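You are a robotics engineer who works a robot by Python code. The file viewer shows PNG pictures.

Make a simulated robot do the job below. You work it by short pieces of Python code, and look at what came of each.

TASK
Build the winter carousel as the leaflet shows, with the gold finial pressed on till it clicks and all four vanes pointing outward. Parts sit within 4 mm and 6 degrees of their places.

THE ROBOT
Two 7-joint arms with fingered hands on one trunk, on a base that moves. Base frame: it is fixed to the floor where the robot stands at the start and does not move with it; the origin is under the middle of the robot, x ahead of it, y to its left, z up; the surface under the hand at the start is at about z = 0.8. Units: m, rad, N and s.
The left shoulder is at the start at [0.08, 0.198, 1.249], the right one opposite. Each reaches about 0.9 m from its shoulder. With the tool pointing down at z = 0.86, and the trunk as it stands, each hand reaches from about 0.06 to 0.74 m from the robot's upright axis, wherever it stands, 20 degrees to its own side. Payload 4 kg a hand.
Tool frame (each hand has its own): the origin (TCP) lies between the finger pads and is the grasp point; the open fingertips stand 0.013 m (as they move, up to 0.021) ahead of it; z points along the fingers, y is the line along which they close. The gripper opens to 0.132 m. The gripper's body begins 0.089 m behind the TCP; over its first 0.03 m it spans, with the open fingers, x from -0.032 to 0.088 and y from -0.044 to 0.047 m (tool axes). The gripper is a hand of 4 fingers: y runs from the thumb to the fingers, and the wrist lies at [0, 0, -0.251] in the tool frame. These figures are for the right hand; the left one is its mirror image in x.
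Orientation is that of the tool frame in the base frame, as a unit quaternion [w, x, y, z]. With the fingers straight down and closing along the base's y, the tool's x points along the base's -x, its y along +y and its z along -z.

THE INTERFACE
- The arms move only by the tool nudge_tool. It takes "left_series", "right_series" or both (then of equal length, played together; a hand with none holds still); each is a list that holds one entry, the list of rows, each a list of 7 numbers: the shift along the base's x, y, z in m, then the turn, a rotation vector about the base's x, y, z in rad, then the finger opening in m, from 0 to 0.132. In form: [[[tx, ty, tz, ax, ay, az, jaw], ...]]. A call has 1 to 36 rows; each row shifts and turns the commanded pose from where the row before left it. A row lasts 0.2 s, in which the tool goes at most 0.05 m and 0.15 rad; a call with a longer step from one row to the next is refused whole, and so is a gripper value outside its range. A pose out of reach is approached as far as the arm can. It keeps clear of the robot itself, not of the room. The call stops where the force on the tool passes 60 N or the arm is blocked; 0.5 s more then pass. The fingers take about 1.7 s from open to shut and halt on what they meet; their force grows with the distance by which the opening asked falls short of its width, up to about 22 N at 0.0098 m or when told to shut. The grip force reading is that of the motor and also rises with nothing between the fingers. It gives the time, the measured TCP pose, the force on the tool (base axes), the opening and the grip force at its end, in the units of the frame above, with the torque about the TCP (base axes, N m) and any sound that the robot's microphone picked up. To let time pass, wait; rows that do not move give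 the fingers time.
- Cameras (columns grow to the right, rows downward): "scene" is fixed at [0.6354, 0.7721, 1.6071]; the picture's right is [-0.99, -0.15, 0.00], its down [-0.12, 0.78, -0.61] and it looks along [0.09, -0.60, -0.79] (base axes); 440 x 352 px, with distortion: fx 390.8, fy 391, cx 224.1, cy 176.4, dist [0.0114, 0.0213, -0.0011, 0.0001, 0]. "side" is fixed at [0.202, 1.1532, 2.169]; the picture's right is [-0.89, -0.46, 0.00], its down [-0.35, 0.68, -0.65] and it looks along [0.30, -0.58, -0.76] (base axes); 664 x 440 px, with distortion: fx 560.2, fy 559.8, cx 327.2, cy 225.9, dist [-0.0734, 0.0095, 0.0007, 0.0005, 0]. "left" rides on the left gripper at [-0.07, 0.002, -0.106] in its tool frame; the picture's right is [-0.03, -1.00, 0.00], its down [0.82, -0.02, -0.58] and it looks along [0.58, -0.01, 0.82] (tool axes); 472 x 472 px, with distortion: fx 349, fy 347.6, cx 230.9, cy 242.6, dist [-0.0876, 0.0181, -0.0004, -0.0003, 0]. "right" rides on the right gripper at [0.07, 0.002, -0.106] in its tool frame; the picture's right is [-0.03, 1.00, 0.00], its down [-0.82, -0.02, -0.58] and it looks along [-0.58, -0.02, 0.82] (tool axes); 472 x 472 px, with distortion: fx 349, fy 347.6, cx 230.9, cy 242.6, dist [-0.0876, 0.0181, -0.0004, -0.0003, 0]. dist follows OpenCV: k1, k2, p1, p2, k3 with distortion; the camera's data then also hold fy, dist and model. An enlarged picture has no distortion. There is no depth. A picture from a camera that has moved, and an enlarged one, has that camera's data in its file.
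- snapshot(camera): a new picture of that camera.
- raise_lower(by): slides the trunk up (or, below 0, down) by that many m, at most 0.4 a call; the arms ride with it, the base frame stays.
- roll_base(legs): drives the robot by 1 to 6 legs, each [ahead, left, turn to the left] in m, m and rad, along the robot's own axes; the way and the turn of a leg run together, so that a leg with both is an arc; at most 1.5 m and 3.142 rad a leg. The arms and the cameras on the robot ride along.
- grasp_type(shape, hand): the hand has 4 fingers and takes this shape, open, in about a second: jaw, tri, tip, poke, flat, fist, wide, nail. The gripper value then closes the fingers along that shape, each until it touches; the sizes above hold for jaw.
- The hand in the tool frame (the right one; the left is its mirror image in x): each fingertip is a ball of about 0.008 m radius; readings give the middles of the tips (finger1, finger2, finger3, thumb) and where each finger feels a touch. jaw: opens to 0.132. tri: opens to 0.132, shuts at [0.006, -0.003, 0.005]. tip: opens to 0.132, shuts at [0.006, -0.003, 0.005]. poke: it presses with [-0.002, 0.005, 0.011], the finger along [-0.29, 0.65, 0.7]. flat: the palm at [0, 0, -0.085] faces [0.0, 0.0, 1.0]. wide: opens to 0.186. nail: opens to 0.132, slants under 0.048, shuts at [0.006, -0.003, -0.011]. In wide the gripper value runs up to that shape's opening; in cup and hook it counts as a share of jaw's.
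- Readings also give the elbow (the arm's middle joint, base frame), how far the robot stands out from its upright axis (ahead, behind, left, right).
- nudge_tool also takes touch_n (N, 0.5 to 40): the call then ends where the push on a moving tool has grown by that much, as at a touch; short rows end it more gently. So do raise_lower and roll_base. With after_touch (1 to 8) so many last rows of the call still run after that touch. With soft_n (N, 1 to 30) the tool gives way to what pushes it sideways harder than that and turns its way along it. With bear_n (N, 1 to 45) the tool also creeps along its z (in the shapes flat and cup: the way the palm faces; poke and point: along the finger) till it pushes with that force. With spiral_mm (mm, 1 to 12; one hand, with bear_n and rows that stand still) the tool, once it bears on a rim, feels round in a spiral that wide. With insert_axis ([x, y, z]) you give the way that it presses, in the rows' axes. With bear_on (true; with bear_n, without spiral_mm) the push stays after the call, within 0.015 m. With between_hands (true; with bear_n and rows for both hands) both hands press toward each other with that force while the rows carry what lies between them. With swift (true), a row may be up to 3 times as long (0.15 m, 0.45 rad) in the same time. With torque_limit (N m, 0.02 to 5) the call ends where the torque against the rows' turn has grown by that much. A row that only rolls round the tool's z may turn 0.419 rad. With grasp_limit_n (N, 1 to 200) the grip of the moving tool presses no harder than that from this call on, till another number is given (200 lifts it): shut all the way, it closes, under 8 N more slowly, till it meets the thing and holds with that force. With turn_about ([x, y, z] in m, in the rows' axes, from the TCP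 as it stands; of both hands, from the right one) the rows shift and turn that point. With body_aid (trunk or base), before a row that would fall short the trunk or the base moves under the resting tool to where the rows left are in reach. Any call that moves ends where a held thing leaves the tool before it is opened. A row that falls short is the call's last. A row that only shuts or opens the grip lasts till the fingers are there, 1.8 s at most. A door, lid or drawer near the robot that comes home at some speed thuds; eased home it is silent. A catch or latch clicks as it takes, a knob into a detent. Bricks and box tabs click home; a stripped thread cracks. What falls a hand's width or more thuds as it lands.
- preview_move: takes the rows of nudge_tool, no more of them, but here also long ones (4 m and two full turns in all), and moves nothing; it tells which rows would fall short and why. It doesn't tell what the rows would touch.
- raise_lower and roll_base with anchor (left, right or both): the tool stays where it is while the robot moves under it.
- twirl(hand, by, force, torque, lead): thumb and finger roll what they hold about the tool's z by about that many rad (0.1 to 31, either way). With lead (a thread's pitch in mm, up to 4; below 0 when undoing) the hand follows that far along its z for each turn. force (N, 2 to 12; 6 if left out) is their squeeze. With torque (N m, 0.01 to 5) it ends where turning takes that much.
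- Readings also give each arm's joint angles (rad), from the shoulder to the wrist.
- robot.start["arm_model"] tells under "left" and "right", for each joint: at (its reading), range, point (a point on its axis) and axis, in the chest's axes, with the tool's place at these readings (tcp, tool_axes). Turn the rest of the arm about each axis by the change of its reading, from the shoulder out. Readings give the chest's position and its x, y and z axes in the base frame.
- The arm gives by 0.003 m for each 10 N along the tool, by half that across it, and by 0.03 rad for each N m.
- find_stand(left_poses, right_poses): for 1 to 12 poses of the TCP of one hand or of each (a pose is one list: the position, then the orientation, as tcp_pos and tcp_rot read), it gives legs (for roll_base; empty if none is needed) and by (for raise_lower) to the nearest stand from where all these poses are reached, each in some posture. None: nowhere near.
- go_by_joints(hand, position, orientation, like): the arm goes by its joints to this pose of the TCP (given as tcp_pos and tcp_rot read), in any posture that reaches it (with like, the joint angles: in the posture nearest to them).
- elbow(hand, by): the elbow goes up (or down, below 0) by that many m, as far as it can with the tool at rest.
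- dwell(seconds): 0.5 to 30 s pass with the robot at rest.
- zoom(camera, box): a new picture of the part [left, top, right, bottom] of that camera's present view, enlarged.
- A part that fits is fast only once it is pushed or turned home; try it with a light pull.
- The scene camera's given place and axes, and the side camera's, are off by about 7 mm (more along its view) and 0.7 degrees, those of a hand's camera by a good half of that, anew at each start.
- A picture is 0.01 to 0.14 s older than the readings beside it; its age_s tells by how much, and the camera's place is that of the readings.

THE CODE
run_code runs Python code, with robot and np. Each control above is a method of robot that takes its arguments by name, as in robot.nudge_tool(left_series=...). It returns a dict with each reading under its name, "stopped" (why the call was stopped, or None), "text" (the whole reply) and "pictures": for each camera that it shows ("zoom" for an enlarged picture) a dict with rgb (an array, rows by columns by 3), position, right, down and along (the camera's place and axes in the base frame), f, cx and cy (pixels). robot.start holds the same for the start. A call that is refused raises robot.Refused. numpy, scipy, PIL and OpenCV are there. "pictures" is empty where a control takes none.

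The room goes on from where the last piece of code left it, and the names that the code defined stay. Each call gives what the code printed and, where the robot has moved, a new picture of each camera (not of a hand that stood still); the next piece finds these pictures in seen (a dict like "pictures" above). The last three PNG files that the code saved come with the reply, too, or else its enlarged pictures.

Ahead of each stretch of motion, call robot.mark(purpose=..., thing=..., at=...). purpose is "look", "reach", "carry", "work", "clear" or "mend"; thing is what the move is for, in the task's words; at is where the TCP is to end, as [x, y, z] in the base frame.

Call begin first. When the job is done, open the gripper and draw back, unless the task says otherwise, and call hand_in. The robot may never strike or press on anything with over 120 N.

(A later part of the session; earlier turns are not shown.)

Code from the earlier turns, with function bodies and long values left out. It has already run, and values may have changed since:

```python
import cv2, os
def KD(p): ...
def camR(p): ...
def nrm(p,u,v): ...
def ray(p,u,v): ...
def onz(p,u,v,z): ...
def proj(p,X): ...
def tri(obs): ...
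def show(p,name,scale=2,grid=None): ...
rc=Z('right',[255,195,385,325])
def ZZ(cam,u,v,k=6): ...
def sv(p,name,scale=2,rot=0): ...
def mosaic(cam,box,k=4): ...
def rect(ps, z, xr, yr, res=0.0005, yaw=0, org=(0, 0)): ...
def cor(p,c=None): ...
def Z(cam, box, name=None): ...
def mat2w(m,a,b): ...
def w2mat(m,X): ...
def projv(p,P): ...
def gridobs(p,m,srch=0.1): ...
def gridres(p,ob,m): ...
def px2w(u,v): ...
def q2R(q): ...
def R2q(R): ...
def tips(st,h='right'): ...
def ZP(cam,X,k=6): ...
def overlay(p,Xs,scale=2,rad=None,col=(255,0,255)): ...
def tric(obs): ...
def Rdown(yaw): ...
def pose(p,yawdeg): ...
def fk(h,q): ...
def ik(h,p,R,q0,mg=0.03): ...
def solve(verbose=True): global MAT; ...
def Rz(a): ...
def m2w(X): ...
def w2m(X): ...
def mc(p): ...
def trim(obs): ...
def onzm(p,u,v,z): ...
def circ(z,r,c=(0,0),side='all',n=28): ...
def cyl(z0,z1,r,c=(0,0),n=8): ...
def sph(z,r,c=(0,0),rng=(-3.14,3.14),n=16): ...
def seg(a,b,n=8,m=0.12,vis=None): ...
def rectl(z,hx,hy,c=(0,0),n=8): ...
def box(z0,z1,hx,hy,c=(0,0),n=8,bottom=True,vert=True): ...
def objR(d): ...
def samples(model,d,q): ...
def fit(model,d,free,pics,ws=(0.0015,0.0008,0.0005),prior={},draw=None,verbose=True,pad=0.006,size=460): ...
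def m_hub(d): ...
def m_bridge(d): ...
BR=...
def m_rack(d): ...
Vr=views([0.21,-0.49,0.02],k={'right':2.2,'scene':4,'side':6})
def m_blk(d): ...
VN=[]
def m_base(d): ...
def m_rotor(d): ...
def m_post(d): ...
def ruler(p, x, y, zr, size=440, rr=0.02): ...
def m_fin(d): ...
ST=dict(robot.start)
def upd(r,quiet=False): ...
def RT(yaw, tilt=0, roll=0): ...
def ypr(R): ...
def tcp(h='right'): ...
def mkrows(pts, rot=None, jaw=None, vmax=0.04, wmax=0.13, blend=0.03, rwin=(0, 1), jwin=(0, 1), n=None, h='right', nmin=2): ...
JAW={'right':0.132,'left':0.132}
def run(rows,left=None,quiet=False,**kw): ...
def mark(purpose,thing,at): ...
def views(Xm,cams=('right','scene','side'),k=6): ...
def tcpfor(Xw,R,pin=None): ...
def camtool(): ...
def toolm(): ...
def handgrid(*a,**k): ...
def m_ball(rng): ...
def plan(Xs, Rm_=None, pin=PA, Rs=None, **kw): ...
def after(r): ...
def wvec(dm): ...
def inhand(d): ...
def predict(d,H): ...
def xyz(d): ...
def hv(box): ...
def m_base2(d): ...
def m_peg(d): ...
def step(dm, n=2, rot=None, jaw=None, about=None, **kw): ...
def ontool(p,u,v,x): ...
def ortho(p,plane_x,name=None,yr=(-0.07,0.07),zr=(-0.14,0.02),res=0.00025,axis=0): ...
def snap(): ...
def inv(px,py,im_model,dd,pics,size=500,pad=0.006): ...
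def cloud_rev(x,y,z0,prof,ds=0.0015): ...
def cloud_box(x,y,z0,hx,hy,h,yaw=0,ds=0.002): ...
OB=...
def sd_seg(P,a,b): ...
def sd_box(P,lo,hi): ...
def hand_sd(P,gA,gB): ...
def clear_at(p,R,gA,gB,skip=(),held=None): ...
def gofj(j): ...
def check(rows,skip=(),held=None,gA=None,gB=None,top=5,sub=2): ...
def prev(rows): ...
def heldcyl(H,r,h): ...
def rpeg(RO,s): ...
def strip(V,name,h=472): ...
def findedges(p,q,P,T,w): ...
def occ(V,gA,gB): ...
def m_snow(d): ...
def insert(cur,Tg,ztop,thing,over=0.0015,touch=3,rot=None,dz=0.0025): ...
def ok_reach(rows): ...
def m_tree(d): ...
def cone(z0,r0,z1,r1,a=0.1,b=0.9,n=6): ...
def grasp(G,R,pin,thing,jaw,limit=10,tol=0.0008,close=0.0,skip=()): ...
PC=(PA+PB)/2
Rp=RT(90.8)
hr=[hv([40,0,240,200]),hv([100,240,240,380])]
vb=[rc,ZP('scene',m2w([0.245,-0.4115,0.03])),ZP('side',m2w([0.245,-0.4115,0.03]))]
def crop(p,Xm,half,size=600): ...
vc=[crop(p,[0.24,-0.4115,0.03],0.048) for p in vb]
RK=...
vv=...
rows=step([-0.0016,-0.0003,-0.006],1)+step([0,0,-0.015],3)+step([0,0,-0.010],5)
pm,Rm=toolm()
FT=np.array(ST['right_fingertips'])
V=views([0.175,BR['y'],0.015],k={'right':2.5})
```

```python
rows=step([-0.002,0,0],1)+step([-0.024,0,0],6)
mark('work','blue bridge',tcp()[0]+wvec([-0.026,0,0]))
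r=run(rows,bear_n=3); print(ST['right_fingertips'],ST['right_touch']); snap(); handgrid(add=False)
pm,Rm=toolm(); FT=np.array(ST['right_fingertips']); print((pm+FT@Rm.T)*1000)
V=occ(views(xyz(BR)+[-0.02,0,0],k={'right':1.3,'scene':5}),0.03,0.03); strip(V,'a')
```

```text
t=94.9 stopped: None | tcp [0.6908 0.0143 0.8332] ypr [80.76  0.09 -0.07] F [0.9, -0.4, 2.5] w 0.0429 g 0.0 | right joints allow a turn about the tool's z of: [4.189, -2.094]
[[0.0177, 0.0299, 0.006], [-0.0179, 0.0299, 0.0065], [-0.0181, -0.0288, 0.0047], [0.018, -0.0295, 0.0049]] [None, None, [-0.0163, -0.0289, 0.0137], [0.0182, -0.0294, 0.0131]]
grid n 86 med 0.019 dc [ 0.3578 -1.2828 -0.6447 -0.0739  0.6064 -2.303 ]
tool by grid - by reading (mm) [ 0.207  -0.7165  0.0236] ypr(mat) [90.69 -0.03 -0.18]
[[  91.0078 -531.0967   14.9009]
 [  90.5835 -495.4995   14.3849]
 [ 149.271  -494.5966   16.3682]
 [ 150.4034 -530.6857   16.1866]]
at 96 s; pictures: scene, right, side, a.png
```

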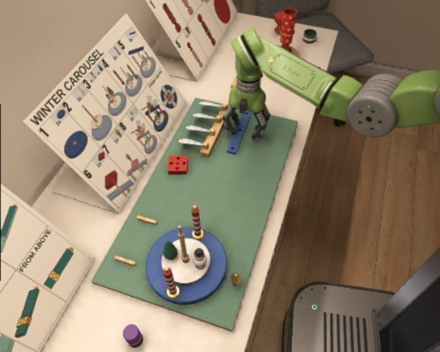

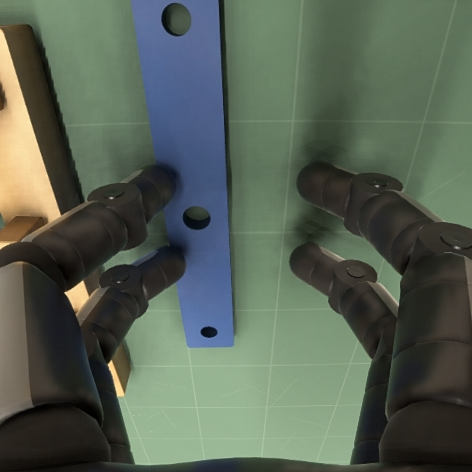

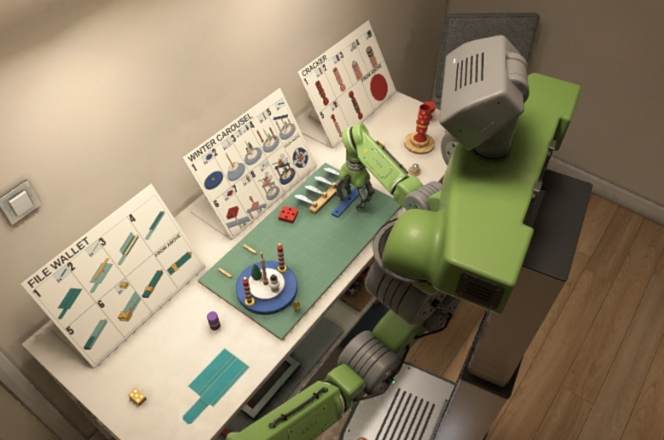

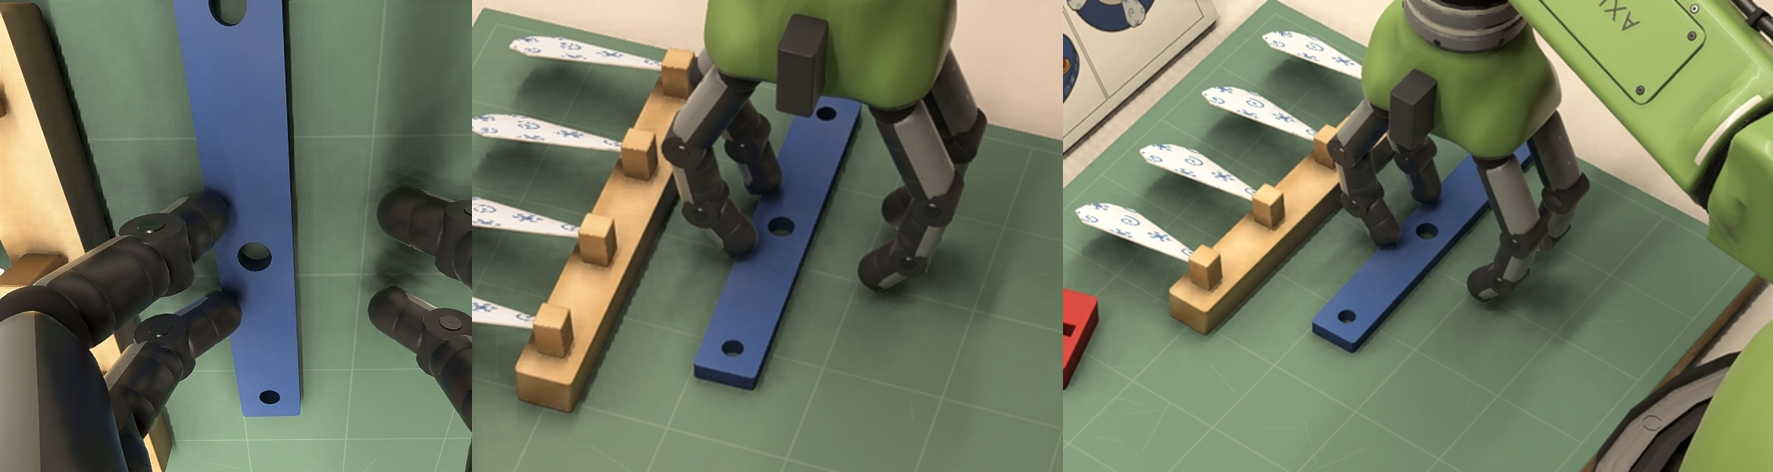

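```python
BR2=fit(m_bridge,dict(BR,x=BR['x']-0.026),['x','y','yaw'],V,draw='a',size=500,ws=(0.003,0.0015,0.0006))
OB['bridge']=cloud_box(BR2['x'],BR2['y'],0,.013,.084,.008,BR2['yaw'])
pm,Rm=toolm(); X0=pm+Rm@PC; PCg=PC+[0,0.0005,0]; G=xyz(BR2)+[0,0,0.0125]; Rp=RT(90+np.degrees(BR2['yaw']))
rows,end=plan([X0+[0.001,0,0.005],G+[0,0,0.008],G],Rp,pin=PCg,blend=[0.003,0.005],jaw=0.037,jwin=(0.5,1),n=6)
check(rows,top=5,sub=4)
mark('reach','blue bridge',end+[0,0,-0.004])
r=run(rows)
r=run(step([0,0,-0.006],4),touch_n=2); print(ST['right_fingertips'],ST['right_touch']); snap(); handgrid(add=False)
pm,Rm=toolm(); FT=np.array(ST['right_fingertips']); print((pm+FT@Rm.T)*1000,((pm+Rm@PCg-G)@Rm)*1000)
V=occ(views(xyz(BR2),k={'right':1.3,'scene':5}),0.026,0.026)
chk=fit(m_bridge,BR2,['x','y','yaw'],V,draw='a',size=500)
```

```text
x=137.64(0.02) y=-512.84(0.03) yaw=1.25(0.03) | n=381 inl=0.97
rows 6 clearance: [('bridge-A', np.float64(0.4), 1), ('bridge-B', np.float64(0.4), 1), ('vane2-A', np.float64(10.7), 5), ('rack-A', np.float64(10.7), 6), ('rack-B', np.float64(11.3), 6)]
t=97.3 stopped: None | tcp [0.7085 0.0105 0.8291] ypr [81.24 -0.01  0.16] F [-0.5, -0.4, 0.4] w 0.0348 g 0.1 | right joints allow a turn about the tool's z of: [4.014, -2.094]
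t=98.5 stopped: stopped in row 4 (right hand): the force on the tool changed by as much as was asked; the commanded pose now lies on the row's line, as far along as the tool got | tcp [0.7083 0.0104 0.8264] ypr [81.24 -0.01  0.16] F [0.1, 0.1, 2.3] w 0.0371 g 0.0 | right joints allow a turn about the tool's z of: [4.014, -2.094] / stopped in row 4 (right hand): the force on the tool changed by as much as was asked; the commanded pose now lies on the row's line, as far along as the tool got
[[0.0178, 0.0272, 0.0054], [-0.0183, 0.0269, 0.0048], [-0.018, -0.0261, 0.0046], [0.0184, -0.027, 0.0049]] [None, None, [-0.0187, -0.027, 0.0135], None]
grid n 65 med 0.015 dc [ 0.3264 -0.5744 -0.1223  0.3801 -0.7607 -1.893 ]
tool by grid - by reading (mm) [-1.2586 -0.0766  0.4825] ypr(mat) [91.23 -0.12  0.07]
[[ 110.3013 -531.6512    9.3166]
 [ 109.8241 -495.552     9.8416]
 [ 162.8184 -494.7096    9.9751]
 [ 164.5022 -531.0823    9.7491]] [0.3766 0.5277 3.1845]
x=135.31(0.02) y=-513.00(0.03) yaw=2.84(0.03) | n=365 inl=0.99
at 100 s; pictures: scene, right, side, a.png
```

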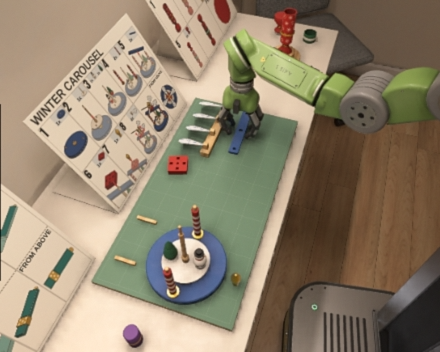

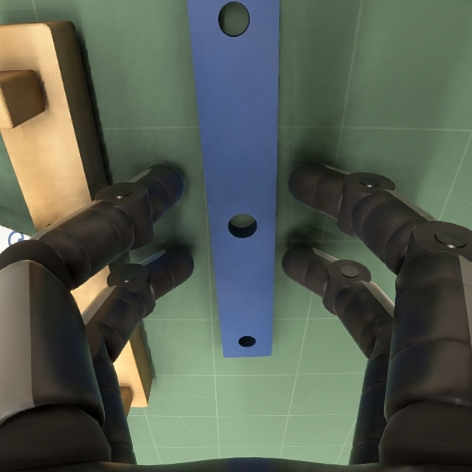

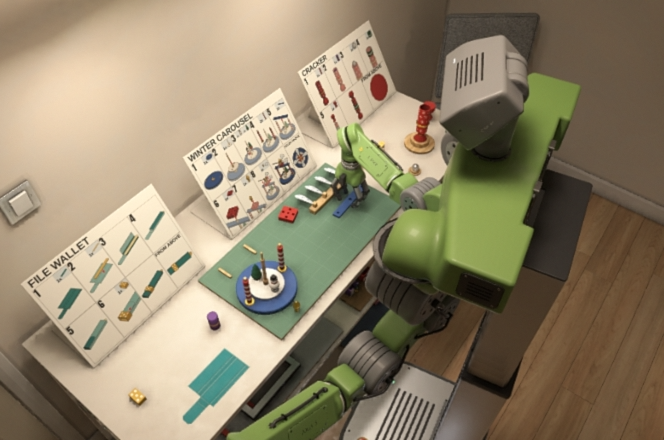

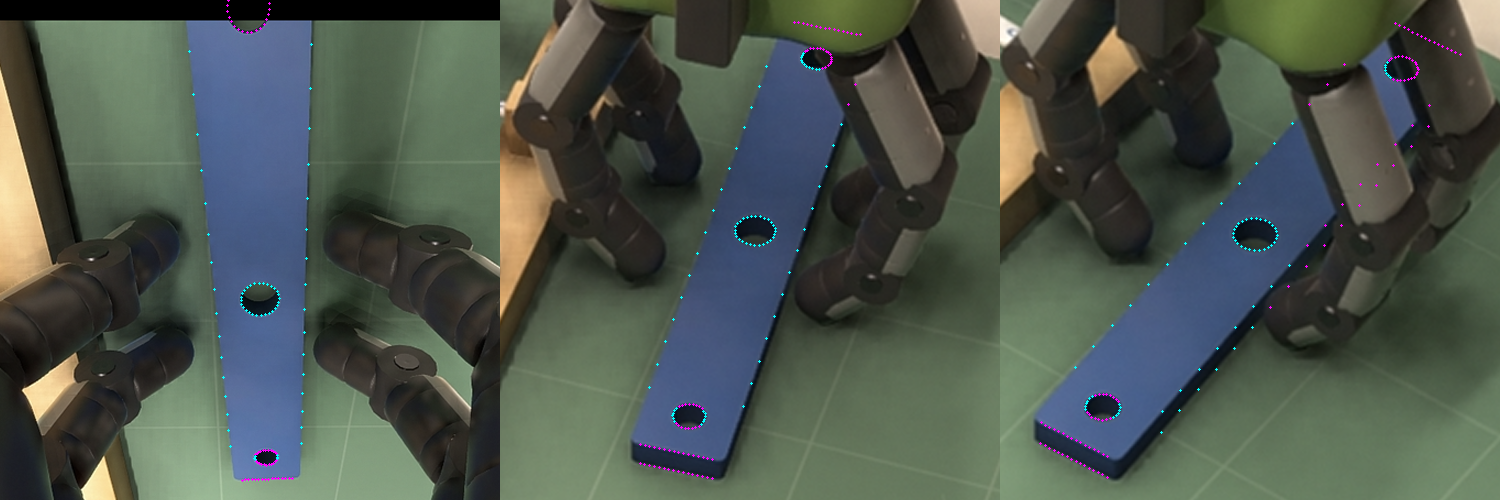

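```python
r=run([[0,0,0,0,0,0,0.0]],grasp_limit_n=12,bear_n=2)
if r['right_gripper_force']<8: r=upd(robot.dwell(seconds=0.5))
print(ST['right_fingertips'],ST['right_touch']); snap(); handgrid(add=False)
pm,Rm=toolm(); FT=np.array(ST['right_fingertips']); print((pm+FT@Rm.T)*1000)
V=occ(views(xyz(BR2),k={'right':1.3,'scene':5}),0.021,0.021)
chk=fit(m_bridge,dict(chk,rx=0,ry=0,x=(pm+Rm@PCg)[0],yaw=np.radians(1.3)),['x','y','z','yaw','rx','ry'],V,draw='a',size=500,ws=(0.003,0.0015,0.0006))
H=inhand(chk); print(H[0]*1000)
```

```text
t=101.3 stopped: None | tcp [0.7078 0.0099 0.8294] ypr [81.33 -0.09  0.07] F [-0.1, -0.3, 7.9] w 0.0177 g 10.5 | right joints allow a turn about the tool's z of: [4.014, -2.094]
[[0.0183, 0.0136, 0.0039], [-0.0183, 0.0155, 0.0038], [-0.0188, -0.0139, 0.0037], [0.0178, -0.0118, 0.0042]] [[0.0178, 0.0133, 0.0122], [-0.0151, 0.0131, 0.013], [-0.0188, -0.0125, 0.0124], [0.0192, -0.0133, 0.0116]]
grid n 59 med 0.009 dc [-0.944  -1.5015 -1.288   0.5344 -0.4497 -1.6406]
tool by grid - by reading (mm) [-0.3911  0.238   1.4418] ypr(mat) [91.25 -0.26 -0.13]
[[ 124.3893 -532.1307   14.7566]
 [ 121.6918 -495.5808   14.6881]
 [ 151.0736 -494.4393   14.8512]
 [ 149.773  -531.0783   14.5108]]
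x=138.11(0.05) y=-513.17(0.03) z=0.00(0.05) yaw=1.75(0.03) rx=-0.04(0.04) ry=-0.37(0.34) | n=360 inl=0.98
[-0.4192 -0.4977 18.6006]
at 101 s; pictures: scene, right, side, a.png
```

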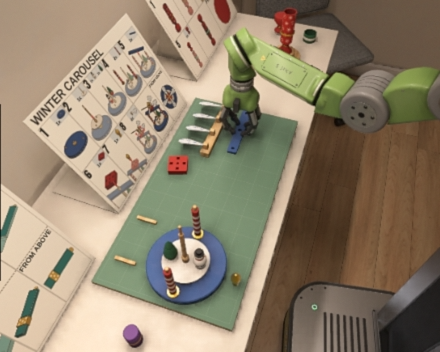

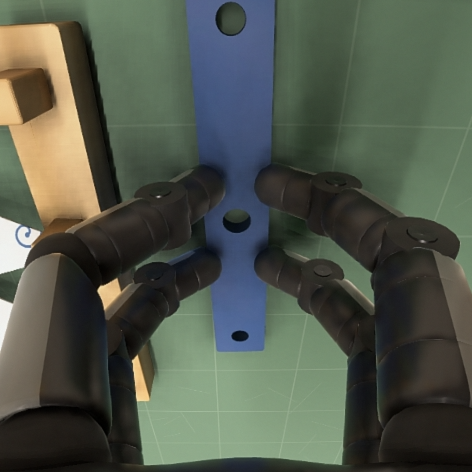

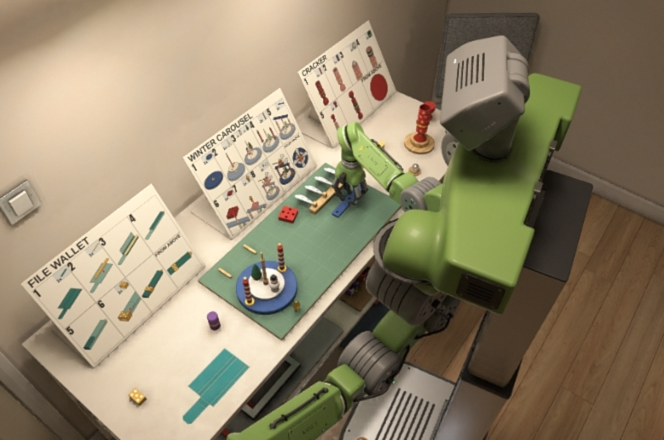

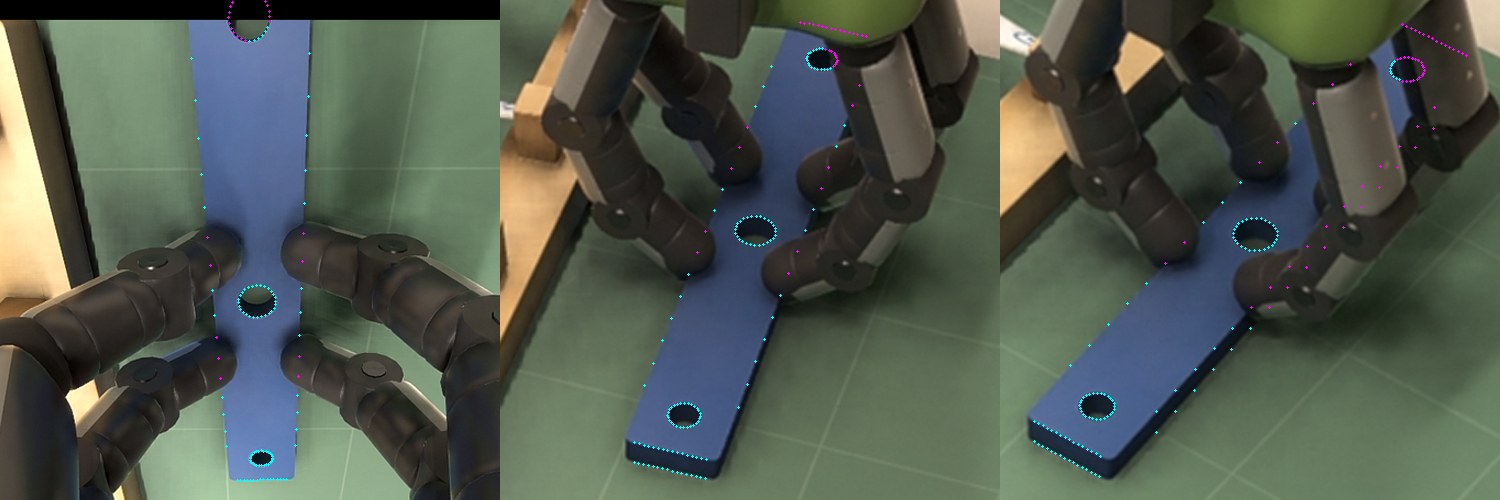

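```python
V=views(xyz(chk)+[0,0.018,0.01],k={'right':4})
sv(crop(V[0],xyz(chk)+[0,0.018,0.01],0.03,700)['rgb'],'a',1)
sv((255*(np.hstack([crop(V[1],xyz(chk)+[0,0.018,0.01],0.035,700)['rgb'],crop(V[2],xyz(chk)+[0,0.018,0.01],0.035,700)['rgb']])/255.)**0.6).astype(np.uint8),'b',1)
```

```text
at 101 s; pictures: a.png, b.png
```

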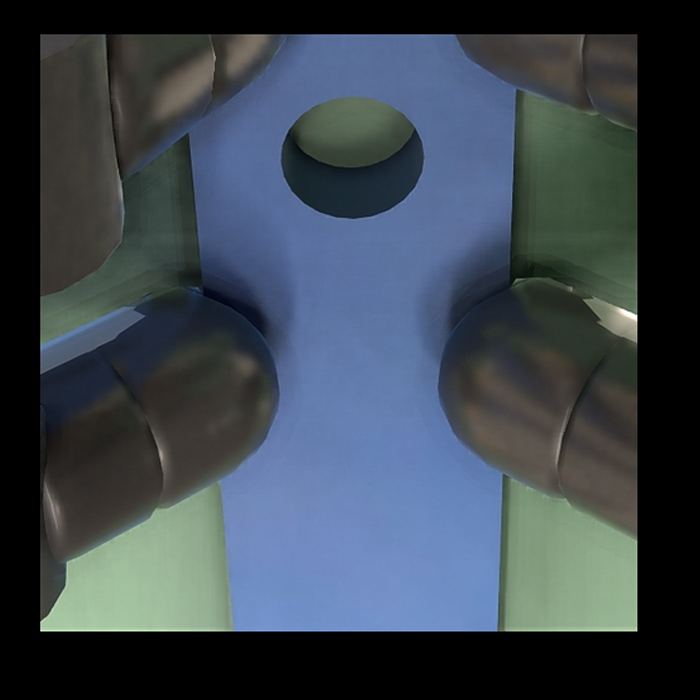

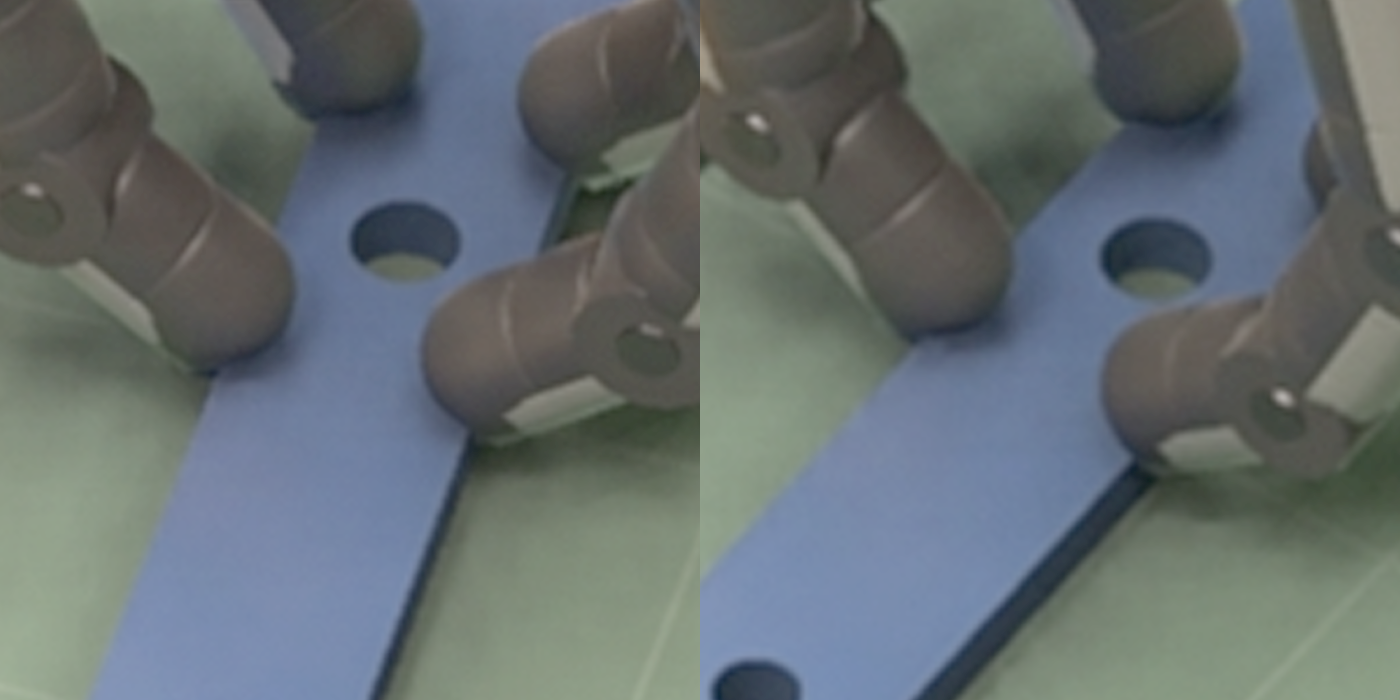

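```python
mark('mend','blue bridge',tcp()[0]+wvec([-0.04,0,0.004]))
prof_=np.array([2,5,8,10,8,5,2])/1000
rows=[[*wvec([-d,0,0]),0,0,0,0.0] for d in prof_]
r=run(rows,bear_n=4)
r=run([[0,0,0.003,0,0,0,0.03],[0,0,0.004,0,0,0,0.045]])
snap(); handgrid(add=False); pm,Rm=toolm(); print(pm*1000, ST['right_fingertips'])
c=clear_at(pm,Rm,0.074,0.074); print([(k,round(v*1000,1)) for k,v in sorted(c.items(),key=lambda kv:kv[1]) if k[0]!='bridge'][:4])
V=occ(views([pm[0],BR2['y'],0],k={'right':1.3,'scene':5}),0.03,0.03)
BR3=fit(m_bridge,dict(chk,x=pm[0],z=0,rx=0,ry=0),['x','y','yaw'],V,draw='a',size=500,ws=(0.004,0.002,0.001,0.0006))
```

```text
t=103.0 stopped: None | tcp [0.67   0.0182 0.8315] ypr [81.33 -0.09  0.07] F [2.9, -0.4, 3.3] w 0.0173 g 12.2 | right joints allow a turn about the tool's z of: [4.189, -2.094]
t=104.1 stopped: None | tcp [0.6691 0.0183 0.8353] ypr [81.33 -0.25  0.06] F [-0.7, -0.8, 0.7] w 0.045 g 0.0 | right joints allow a turn about the tool's z of: [4.189, -2.094]
grid n 94 med 0.018 dc [-0.887  -0.6043  0.4027 -0.0762 -1.5955 -1.1157]
tool by grid - by reading (mm) [-1.1852 -1.129   0.9165] ypr(mat) [91.25 -0.13  0.09]
[  97.2185 -513.2076   23.9793] [[0.018, 0.0294, 0.0052], [-0.018, 0.0306, 0.0053], [-0.0171, -0.0299, 0.0056], [0.0183, -0.0315, 0.0047]]
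[(('rack', 'A'), np.float64(8.3)), (('rack', 'B'), np.float64(9.0)), (('vane2', 'A'), np.float64(13.8)), (('vane2', 'B'), np.float64(18.2))]
x=97.79(0.02) y=-512.36(0.03) yaw=2.79(0.03) | n=399 inl=0.97
at 104 s; pictures: scene, right, side, a.png
```

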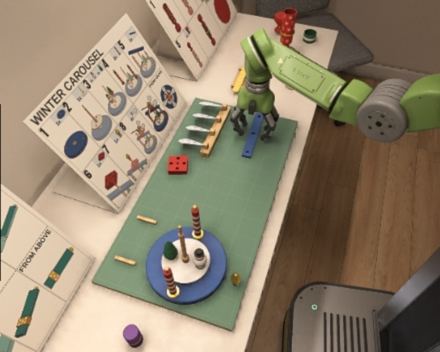

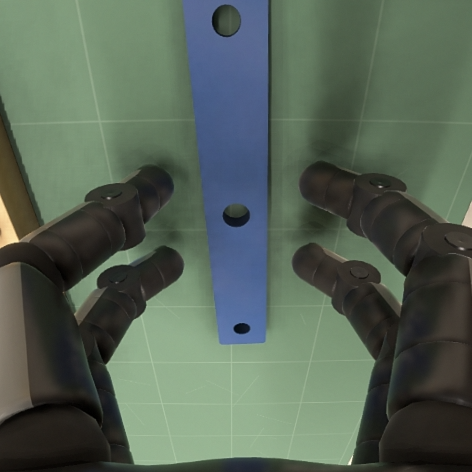

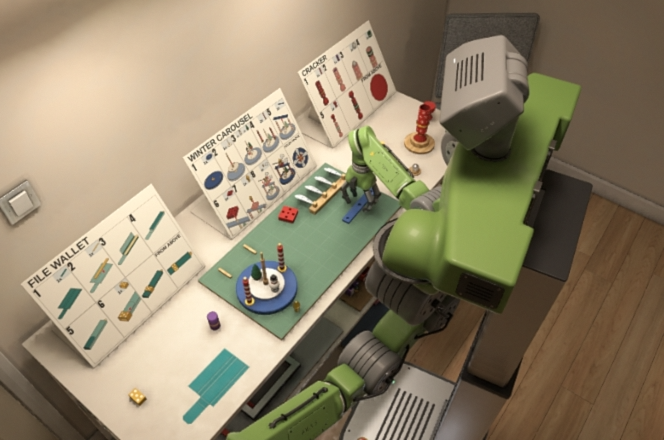

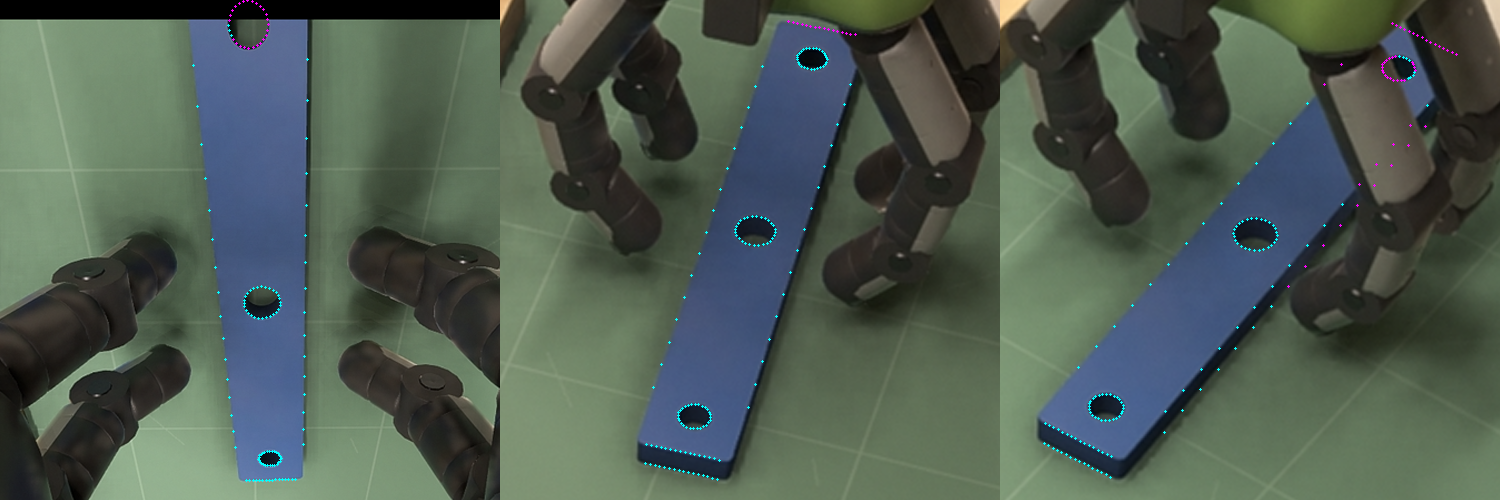

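```python
mark('mend','blue bridge',tcp()[0])
r=upd(robot.grasp_type(shape='nail',hand='right')); print(ST['right_fingertips'])
JAW['right']=0.132
pm,Rm=toolm()
rows=step([BR3['x']-pm[0]+0.0,0.0003,0],1,rot=[0,0,np.radians(1.4)],jaw=0.038)+[[0,0,0,0,0,0,0.038]]
r=run(rows)
if abs(r['right_width']-0.038)>0.004: r=upd(robot.dwell(seconds=0.8))
print(ST['right_fingertips'],ST['right_touch']); snap(); handgrid(add=False)
pm,Rm=toolm(); FT=np.array(ST['right_fingertips']); print((pm+FT@Rm.T)*1000)
V=views(xyz(BR3)+[0,0.018,0.03],k={'right':2}); strip(V,'a')
```

```text
t=105.1 stopped: None | tcp [0.6691 0.018  0.8352] ypr [81.33 -0.25  0.06] F [0.0, 0.0, -1.3] w 0.1221 g 0.1 | 
[[0.0187, 0.0719, 0.0055], [-0.0181, 0.0729, 0.0063], [-0.0188, -0.0715, 0.0067], [0.0182, -0.0733, 0.006]]
t=106.1 stopped: None | tcp [0.6687 0.0188 0.8356] ypr [82.87 -0.1   0.24] F [0.6, 0.9, -0.2] w 0.0939 g 0.0 | right joints allow a turn about the tool's z of: [4.189, -1.92]
t=107.2 stopped: None | tcp [0.6687 0.0188 0.8356] ypr [82.87 -0.1   0.24] F [-0.9, -0.8, -0.8] w 0.0445 g 0.1 | 
[[0.0178, 0.0271, -0.0114], [-0.018, 0.0262, -0.0112], [-0.0177, -0.0271, -0.0114], [0.0174, -0.0326, -0.0071]] [[0.0167, 0.0119, 0.0122], [-0.0131, 0.0131, 0.0124], [-0.0178, -0.0133, 0.0124], [0.0195, -0.0128, 0.0116]]
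grid n 109 med 0.013 dc [-0.1607 -1.6607 -0.101   0.6617 -0.8866 -0.6666]
tool by grid - by reading (mm) [-1.0021 -0.5486  0.0799] ypr(mat) [92.73 -0.16  0.17]
[[  70.735  -531.2406   34.9751]
 [  69.9259 -495.4392   34.6704]
 [ 123.1799 -493.1965   34.7103]
 [ 130.3354 -528.007    30.4937]]
at 107 s; pictures: scene, side, a.png
```

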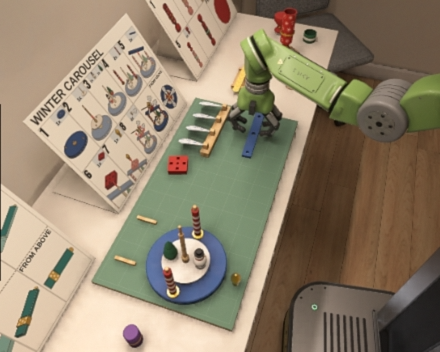

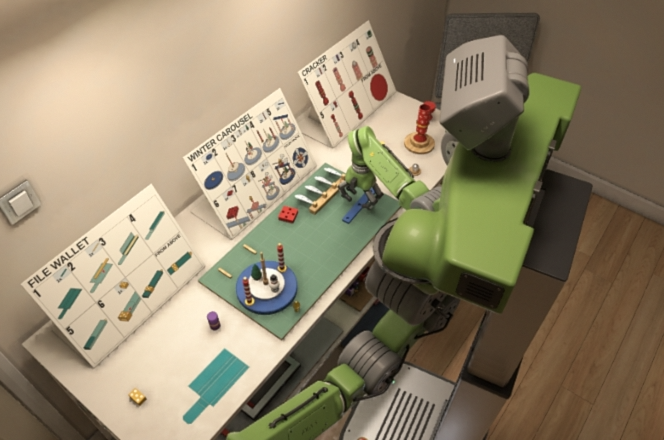

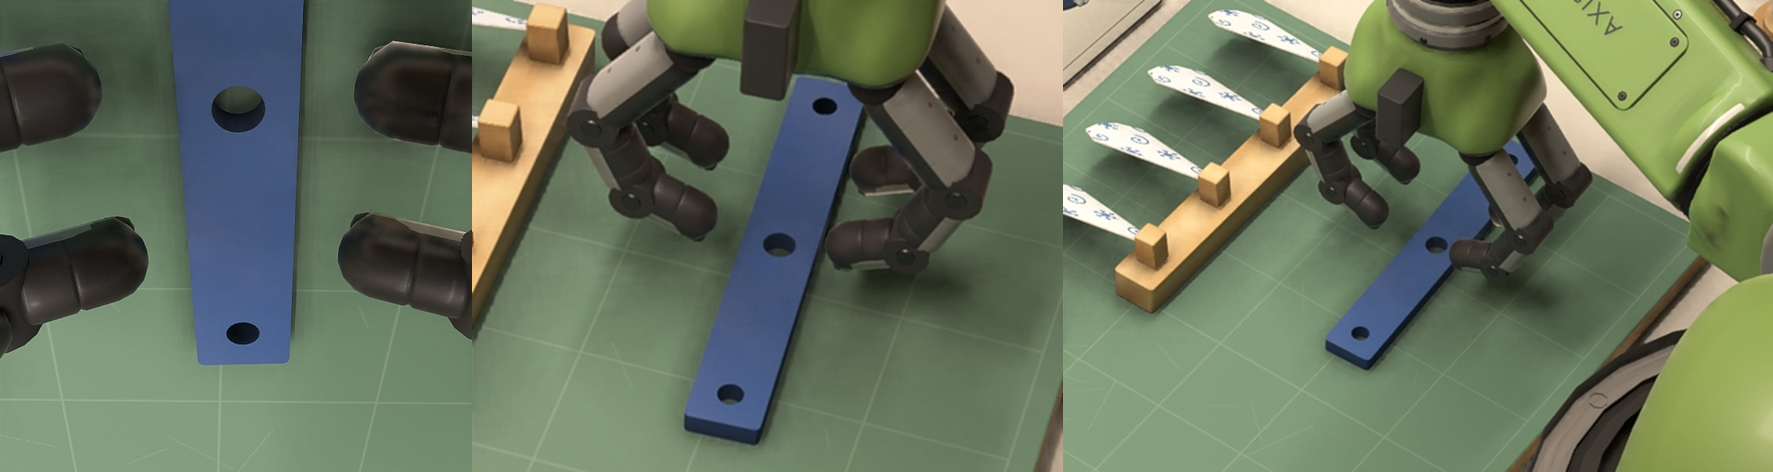

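```python
_upd=upd
def upd(r,quiet=False):
    ST['right_touch']=None
    return _upd(r,quiet)
mark('mend','blue bridge',tcp()[0]+[0,0,-0.025])
r=run(step([0.0007,0,-0.018],4)+step([0,0,-0.010],5),touch_n=3); print(ST['right_fingertips'],ST['right_touch']); snap(); handgrid(add=False)
pm,Rm=toolm(); FT=np.array(ST['right_fingertips']); print((pm+FT@Rm.T)*1000)
V=views(xyz(BR3)+[0,0.018,0.01],k={'right':2.5}); strip([V[0]]+[crop(p,xyz(BR3)+[0,0.018,0.015],0.05,472) for p in V[1:]],'a',600)
```

```text
t=109.3 stopped: None | tcp [0.6676 0.0191 0.8092] ypr [82.87 -0.1   0.24] F [0.0, 0.9, 3.5] w 0.0378 g 0.0 | right joints allow a turn about the tool's z of: [4.189, -2.094]
[[0.0178, 0.0271, -0.0114], [-0.0177, 0.0262, -0.0111], [-0.0177, -0.0271, -0.0114], [0.0182, -0.0264, -0.0103]] [[0.0181, 0.0219, -0.0027], None, [-0.019, -0.0216, -0.0028], [0.0183, -0.0267, -0.003]]
grid n 53 med 0.028 dc [ 0.8168 -0.3761  0.9749 -1.3409 -1.1582 -1.1033]
tool by grid - by reading (mm) [ 0.333  -0.7557  0.2239] ypr(mat) [92.72 -0.11  0.03]
[[  70.903  -531.3476    8.6328]
 [  70.1149 -495.8455    8.2653]
 [ 123.3548 -493.3123    8.5408]
 [ 124.3611 -529.207     7.5089]]
at 111 s; pictures: scene, right, side, a.png
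```

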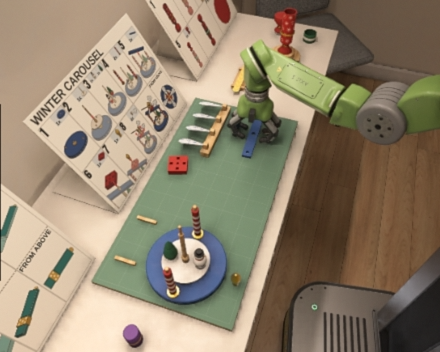

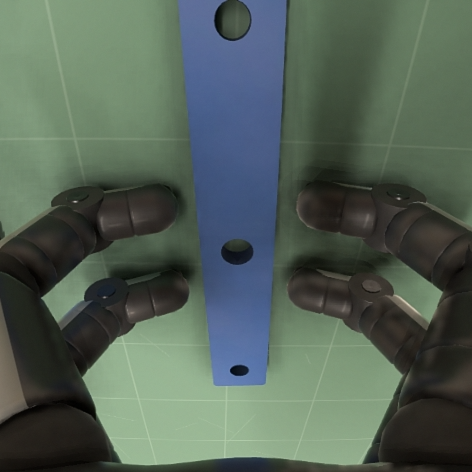

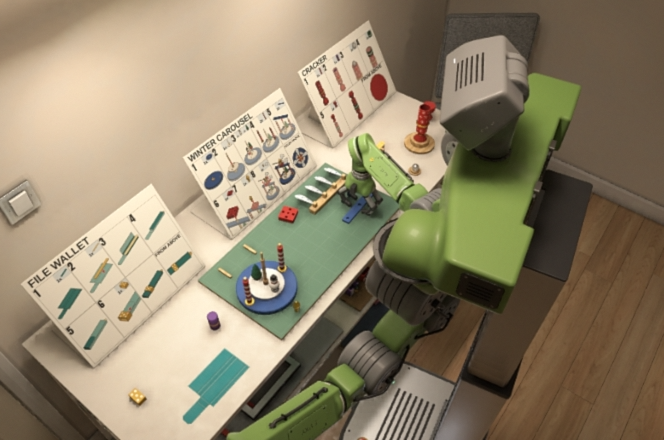

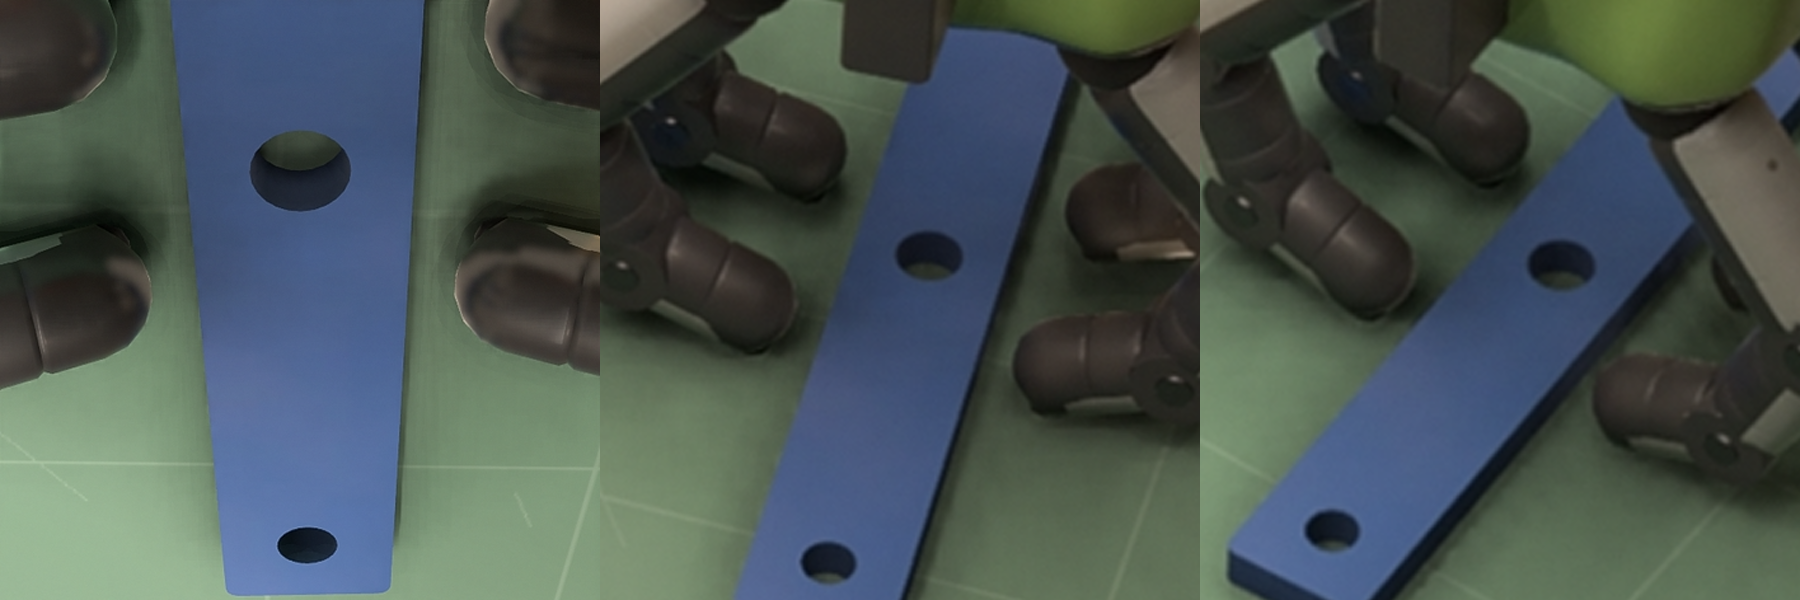

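```python
r=run([[0,0,0,0,0,0,0.0]],grasp_limit_n=7)
if r['right_gripper_force']<5: r=upd(robot.dwell(seconds=0.6))
print(ST['right_fingertips'],ST['right_touch']); snap(); handgrid(add=False)
pm,Rm=toolm(); FT=np.array(ST['right_fingertips']); print((pm+FT@Rm.T)*1000)
V=views(xyz(BR3)+[0,0.018,0.01],k={'right':2.5}); strip([V[0]]+[crop(p,xyz(BR3)+[0,0.018,0.015],0.05,472) for p in V[1:]],'a',600)
V=[hv([100,0,400,300]),hv([130,180,350,400])]+views(xyz(BR3),('scene','side'),k={'scene':5})
chk=fit(m_bridge,BR3,['x','y','z','yaw','rx','ry'],V,draw='b',size=450,ws=(0.002,0.001,0.0006))
H=inhand(chk); print(H[0]*1000)
```

```text
t=111.8 stopped: None | tcp [0.6678 0.0192 0.8089] ypr [82.87 -0.1   0.24] F [0.5, 0.6, 2.0] w 0.0284 g 0.0 | right joints allow a turn about the tool's z of: [4.189, -2.094]
t=112.5 stopped: None | tcp [0.6677 0.0188 0.8082] ypr [82.87 -0.1   0.24] F [1.1, -0.1, 2.3] w 0.0236 g 6.3 | 
[[0.0184, 0.0174, -0.0116], [-0.0183, 0.0178, -0.0111], [-0.0181, -0.0192, -0.0113], [0.0185, -0.0214, -0.0108]] [[0.018, 0.0113, -0.0115], [-0.0195, 0.012, -0.0111], [-0.0177, -0.015, -0.0097], [0.019, -0.0163, -0.0104]]
grid n 49 med 0.019 dc [ 0.5758 -0.7063 -0.0317 -0.5206  0.1003 -1.0338]
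tool by grid - by reading (mm) [-0.0527 -0.3581  0.6947] ypr(mat) [92.73 -0.16  0.13]
[[  80.409  -531.3586    8.3476]
 [  78.2579 -494.721     7.7485]
 [ 115.2256 -493.1556    7.8639]
 [ 119.1677 -529.6103    7.4585]]
x=98.47(0.04) y=-512.15(0.03) z=0.07(0.05) yaw=3.74(0.03) rx=0.02(0.05) ry=-0.45(0.33) | n=416 inl=0.87
[ 0.0506 -1.5788 -3.419 ]
at 112 s; pictures: scene, right, side, a.png, b.png
```

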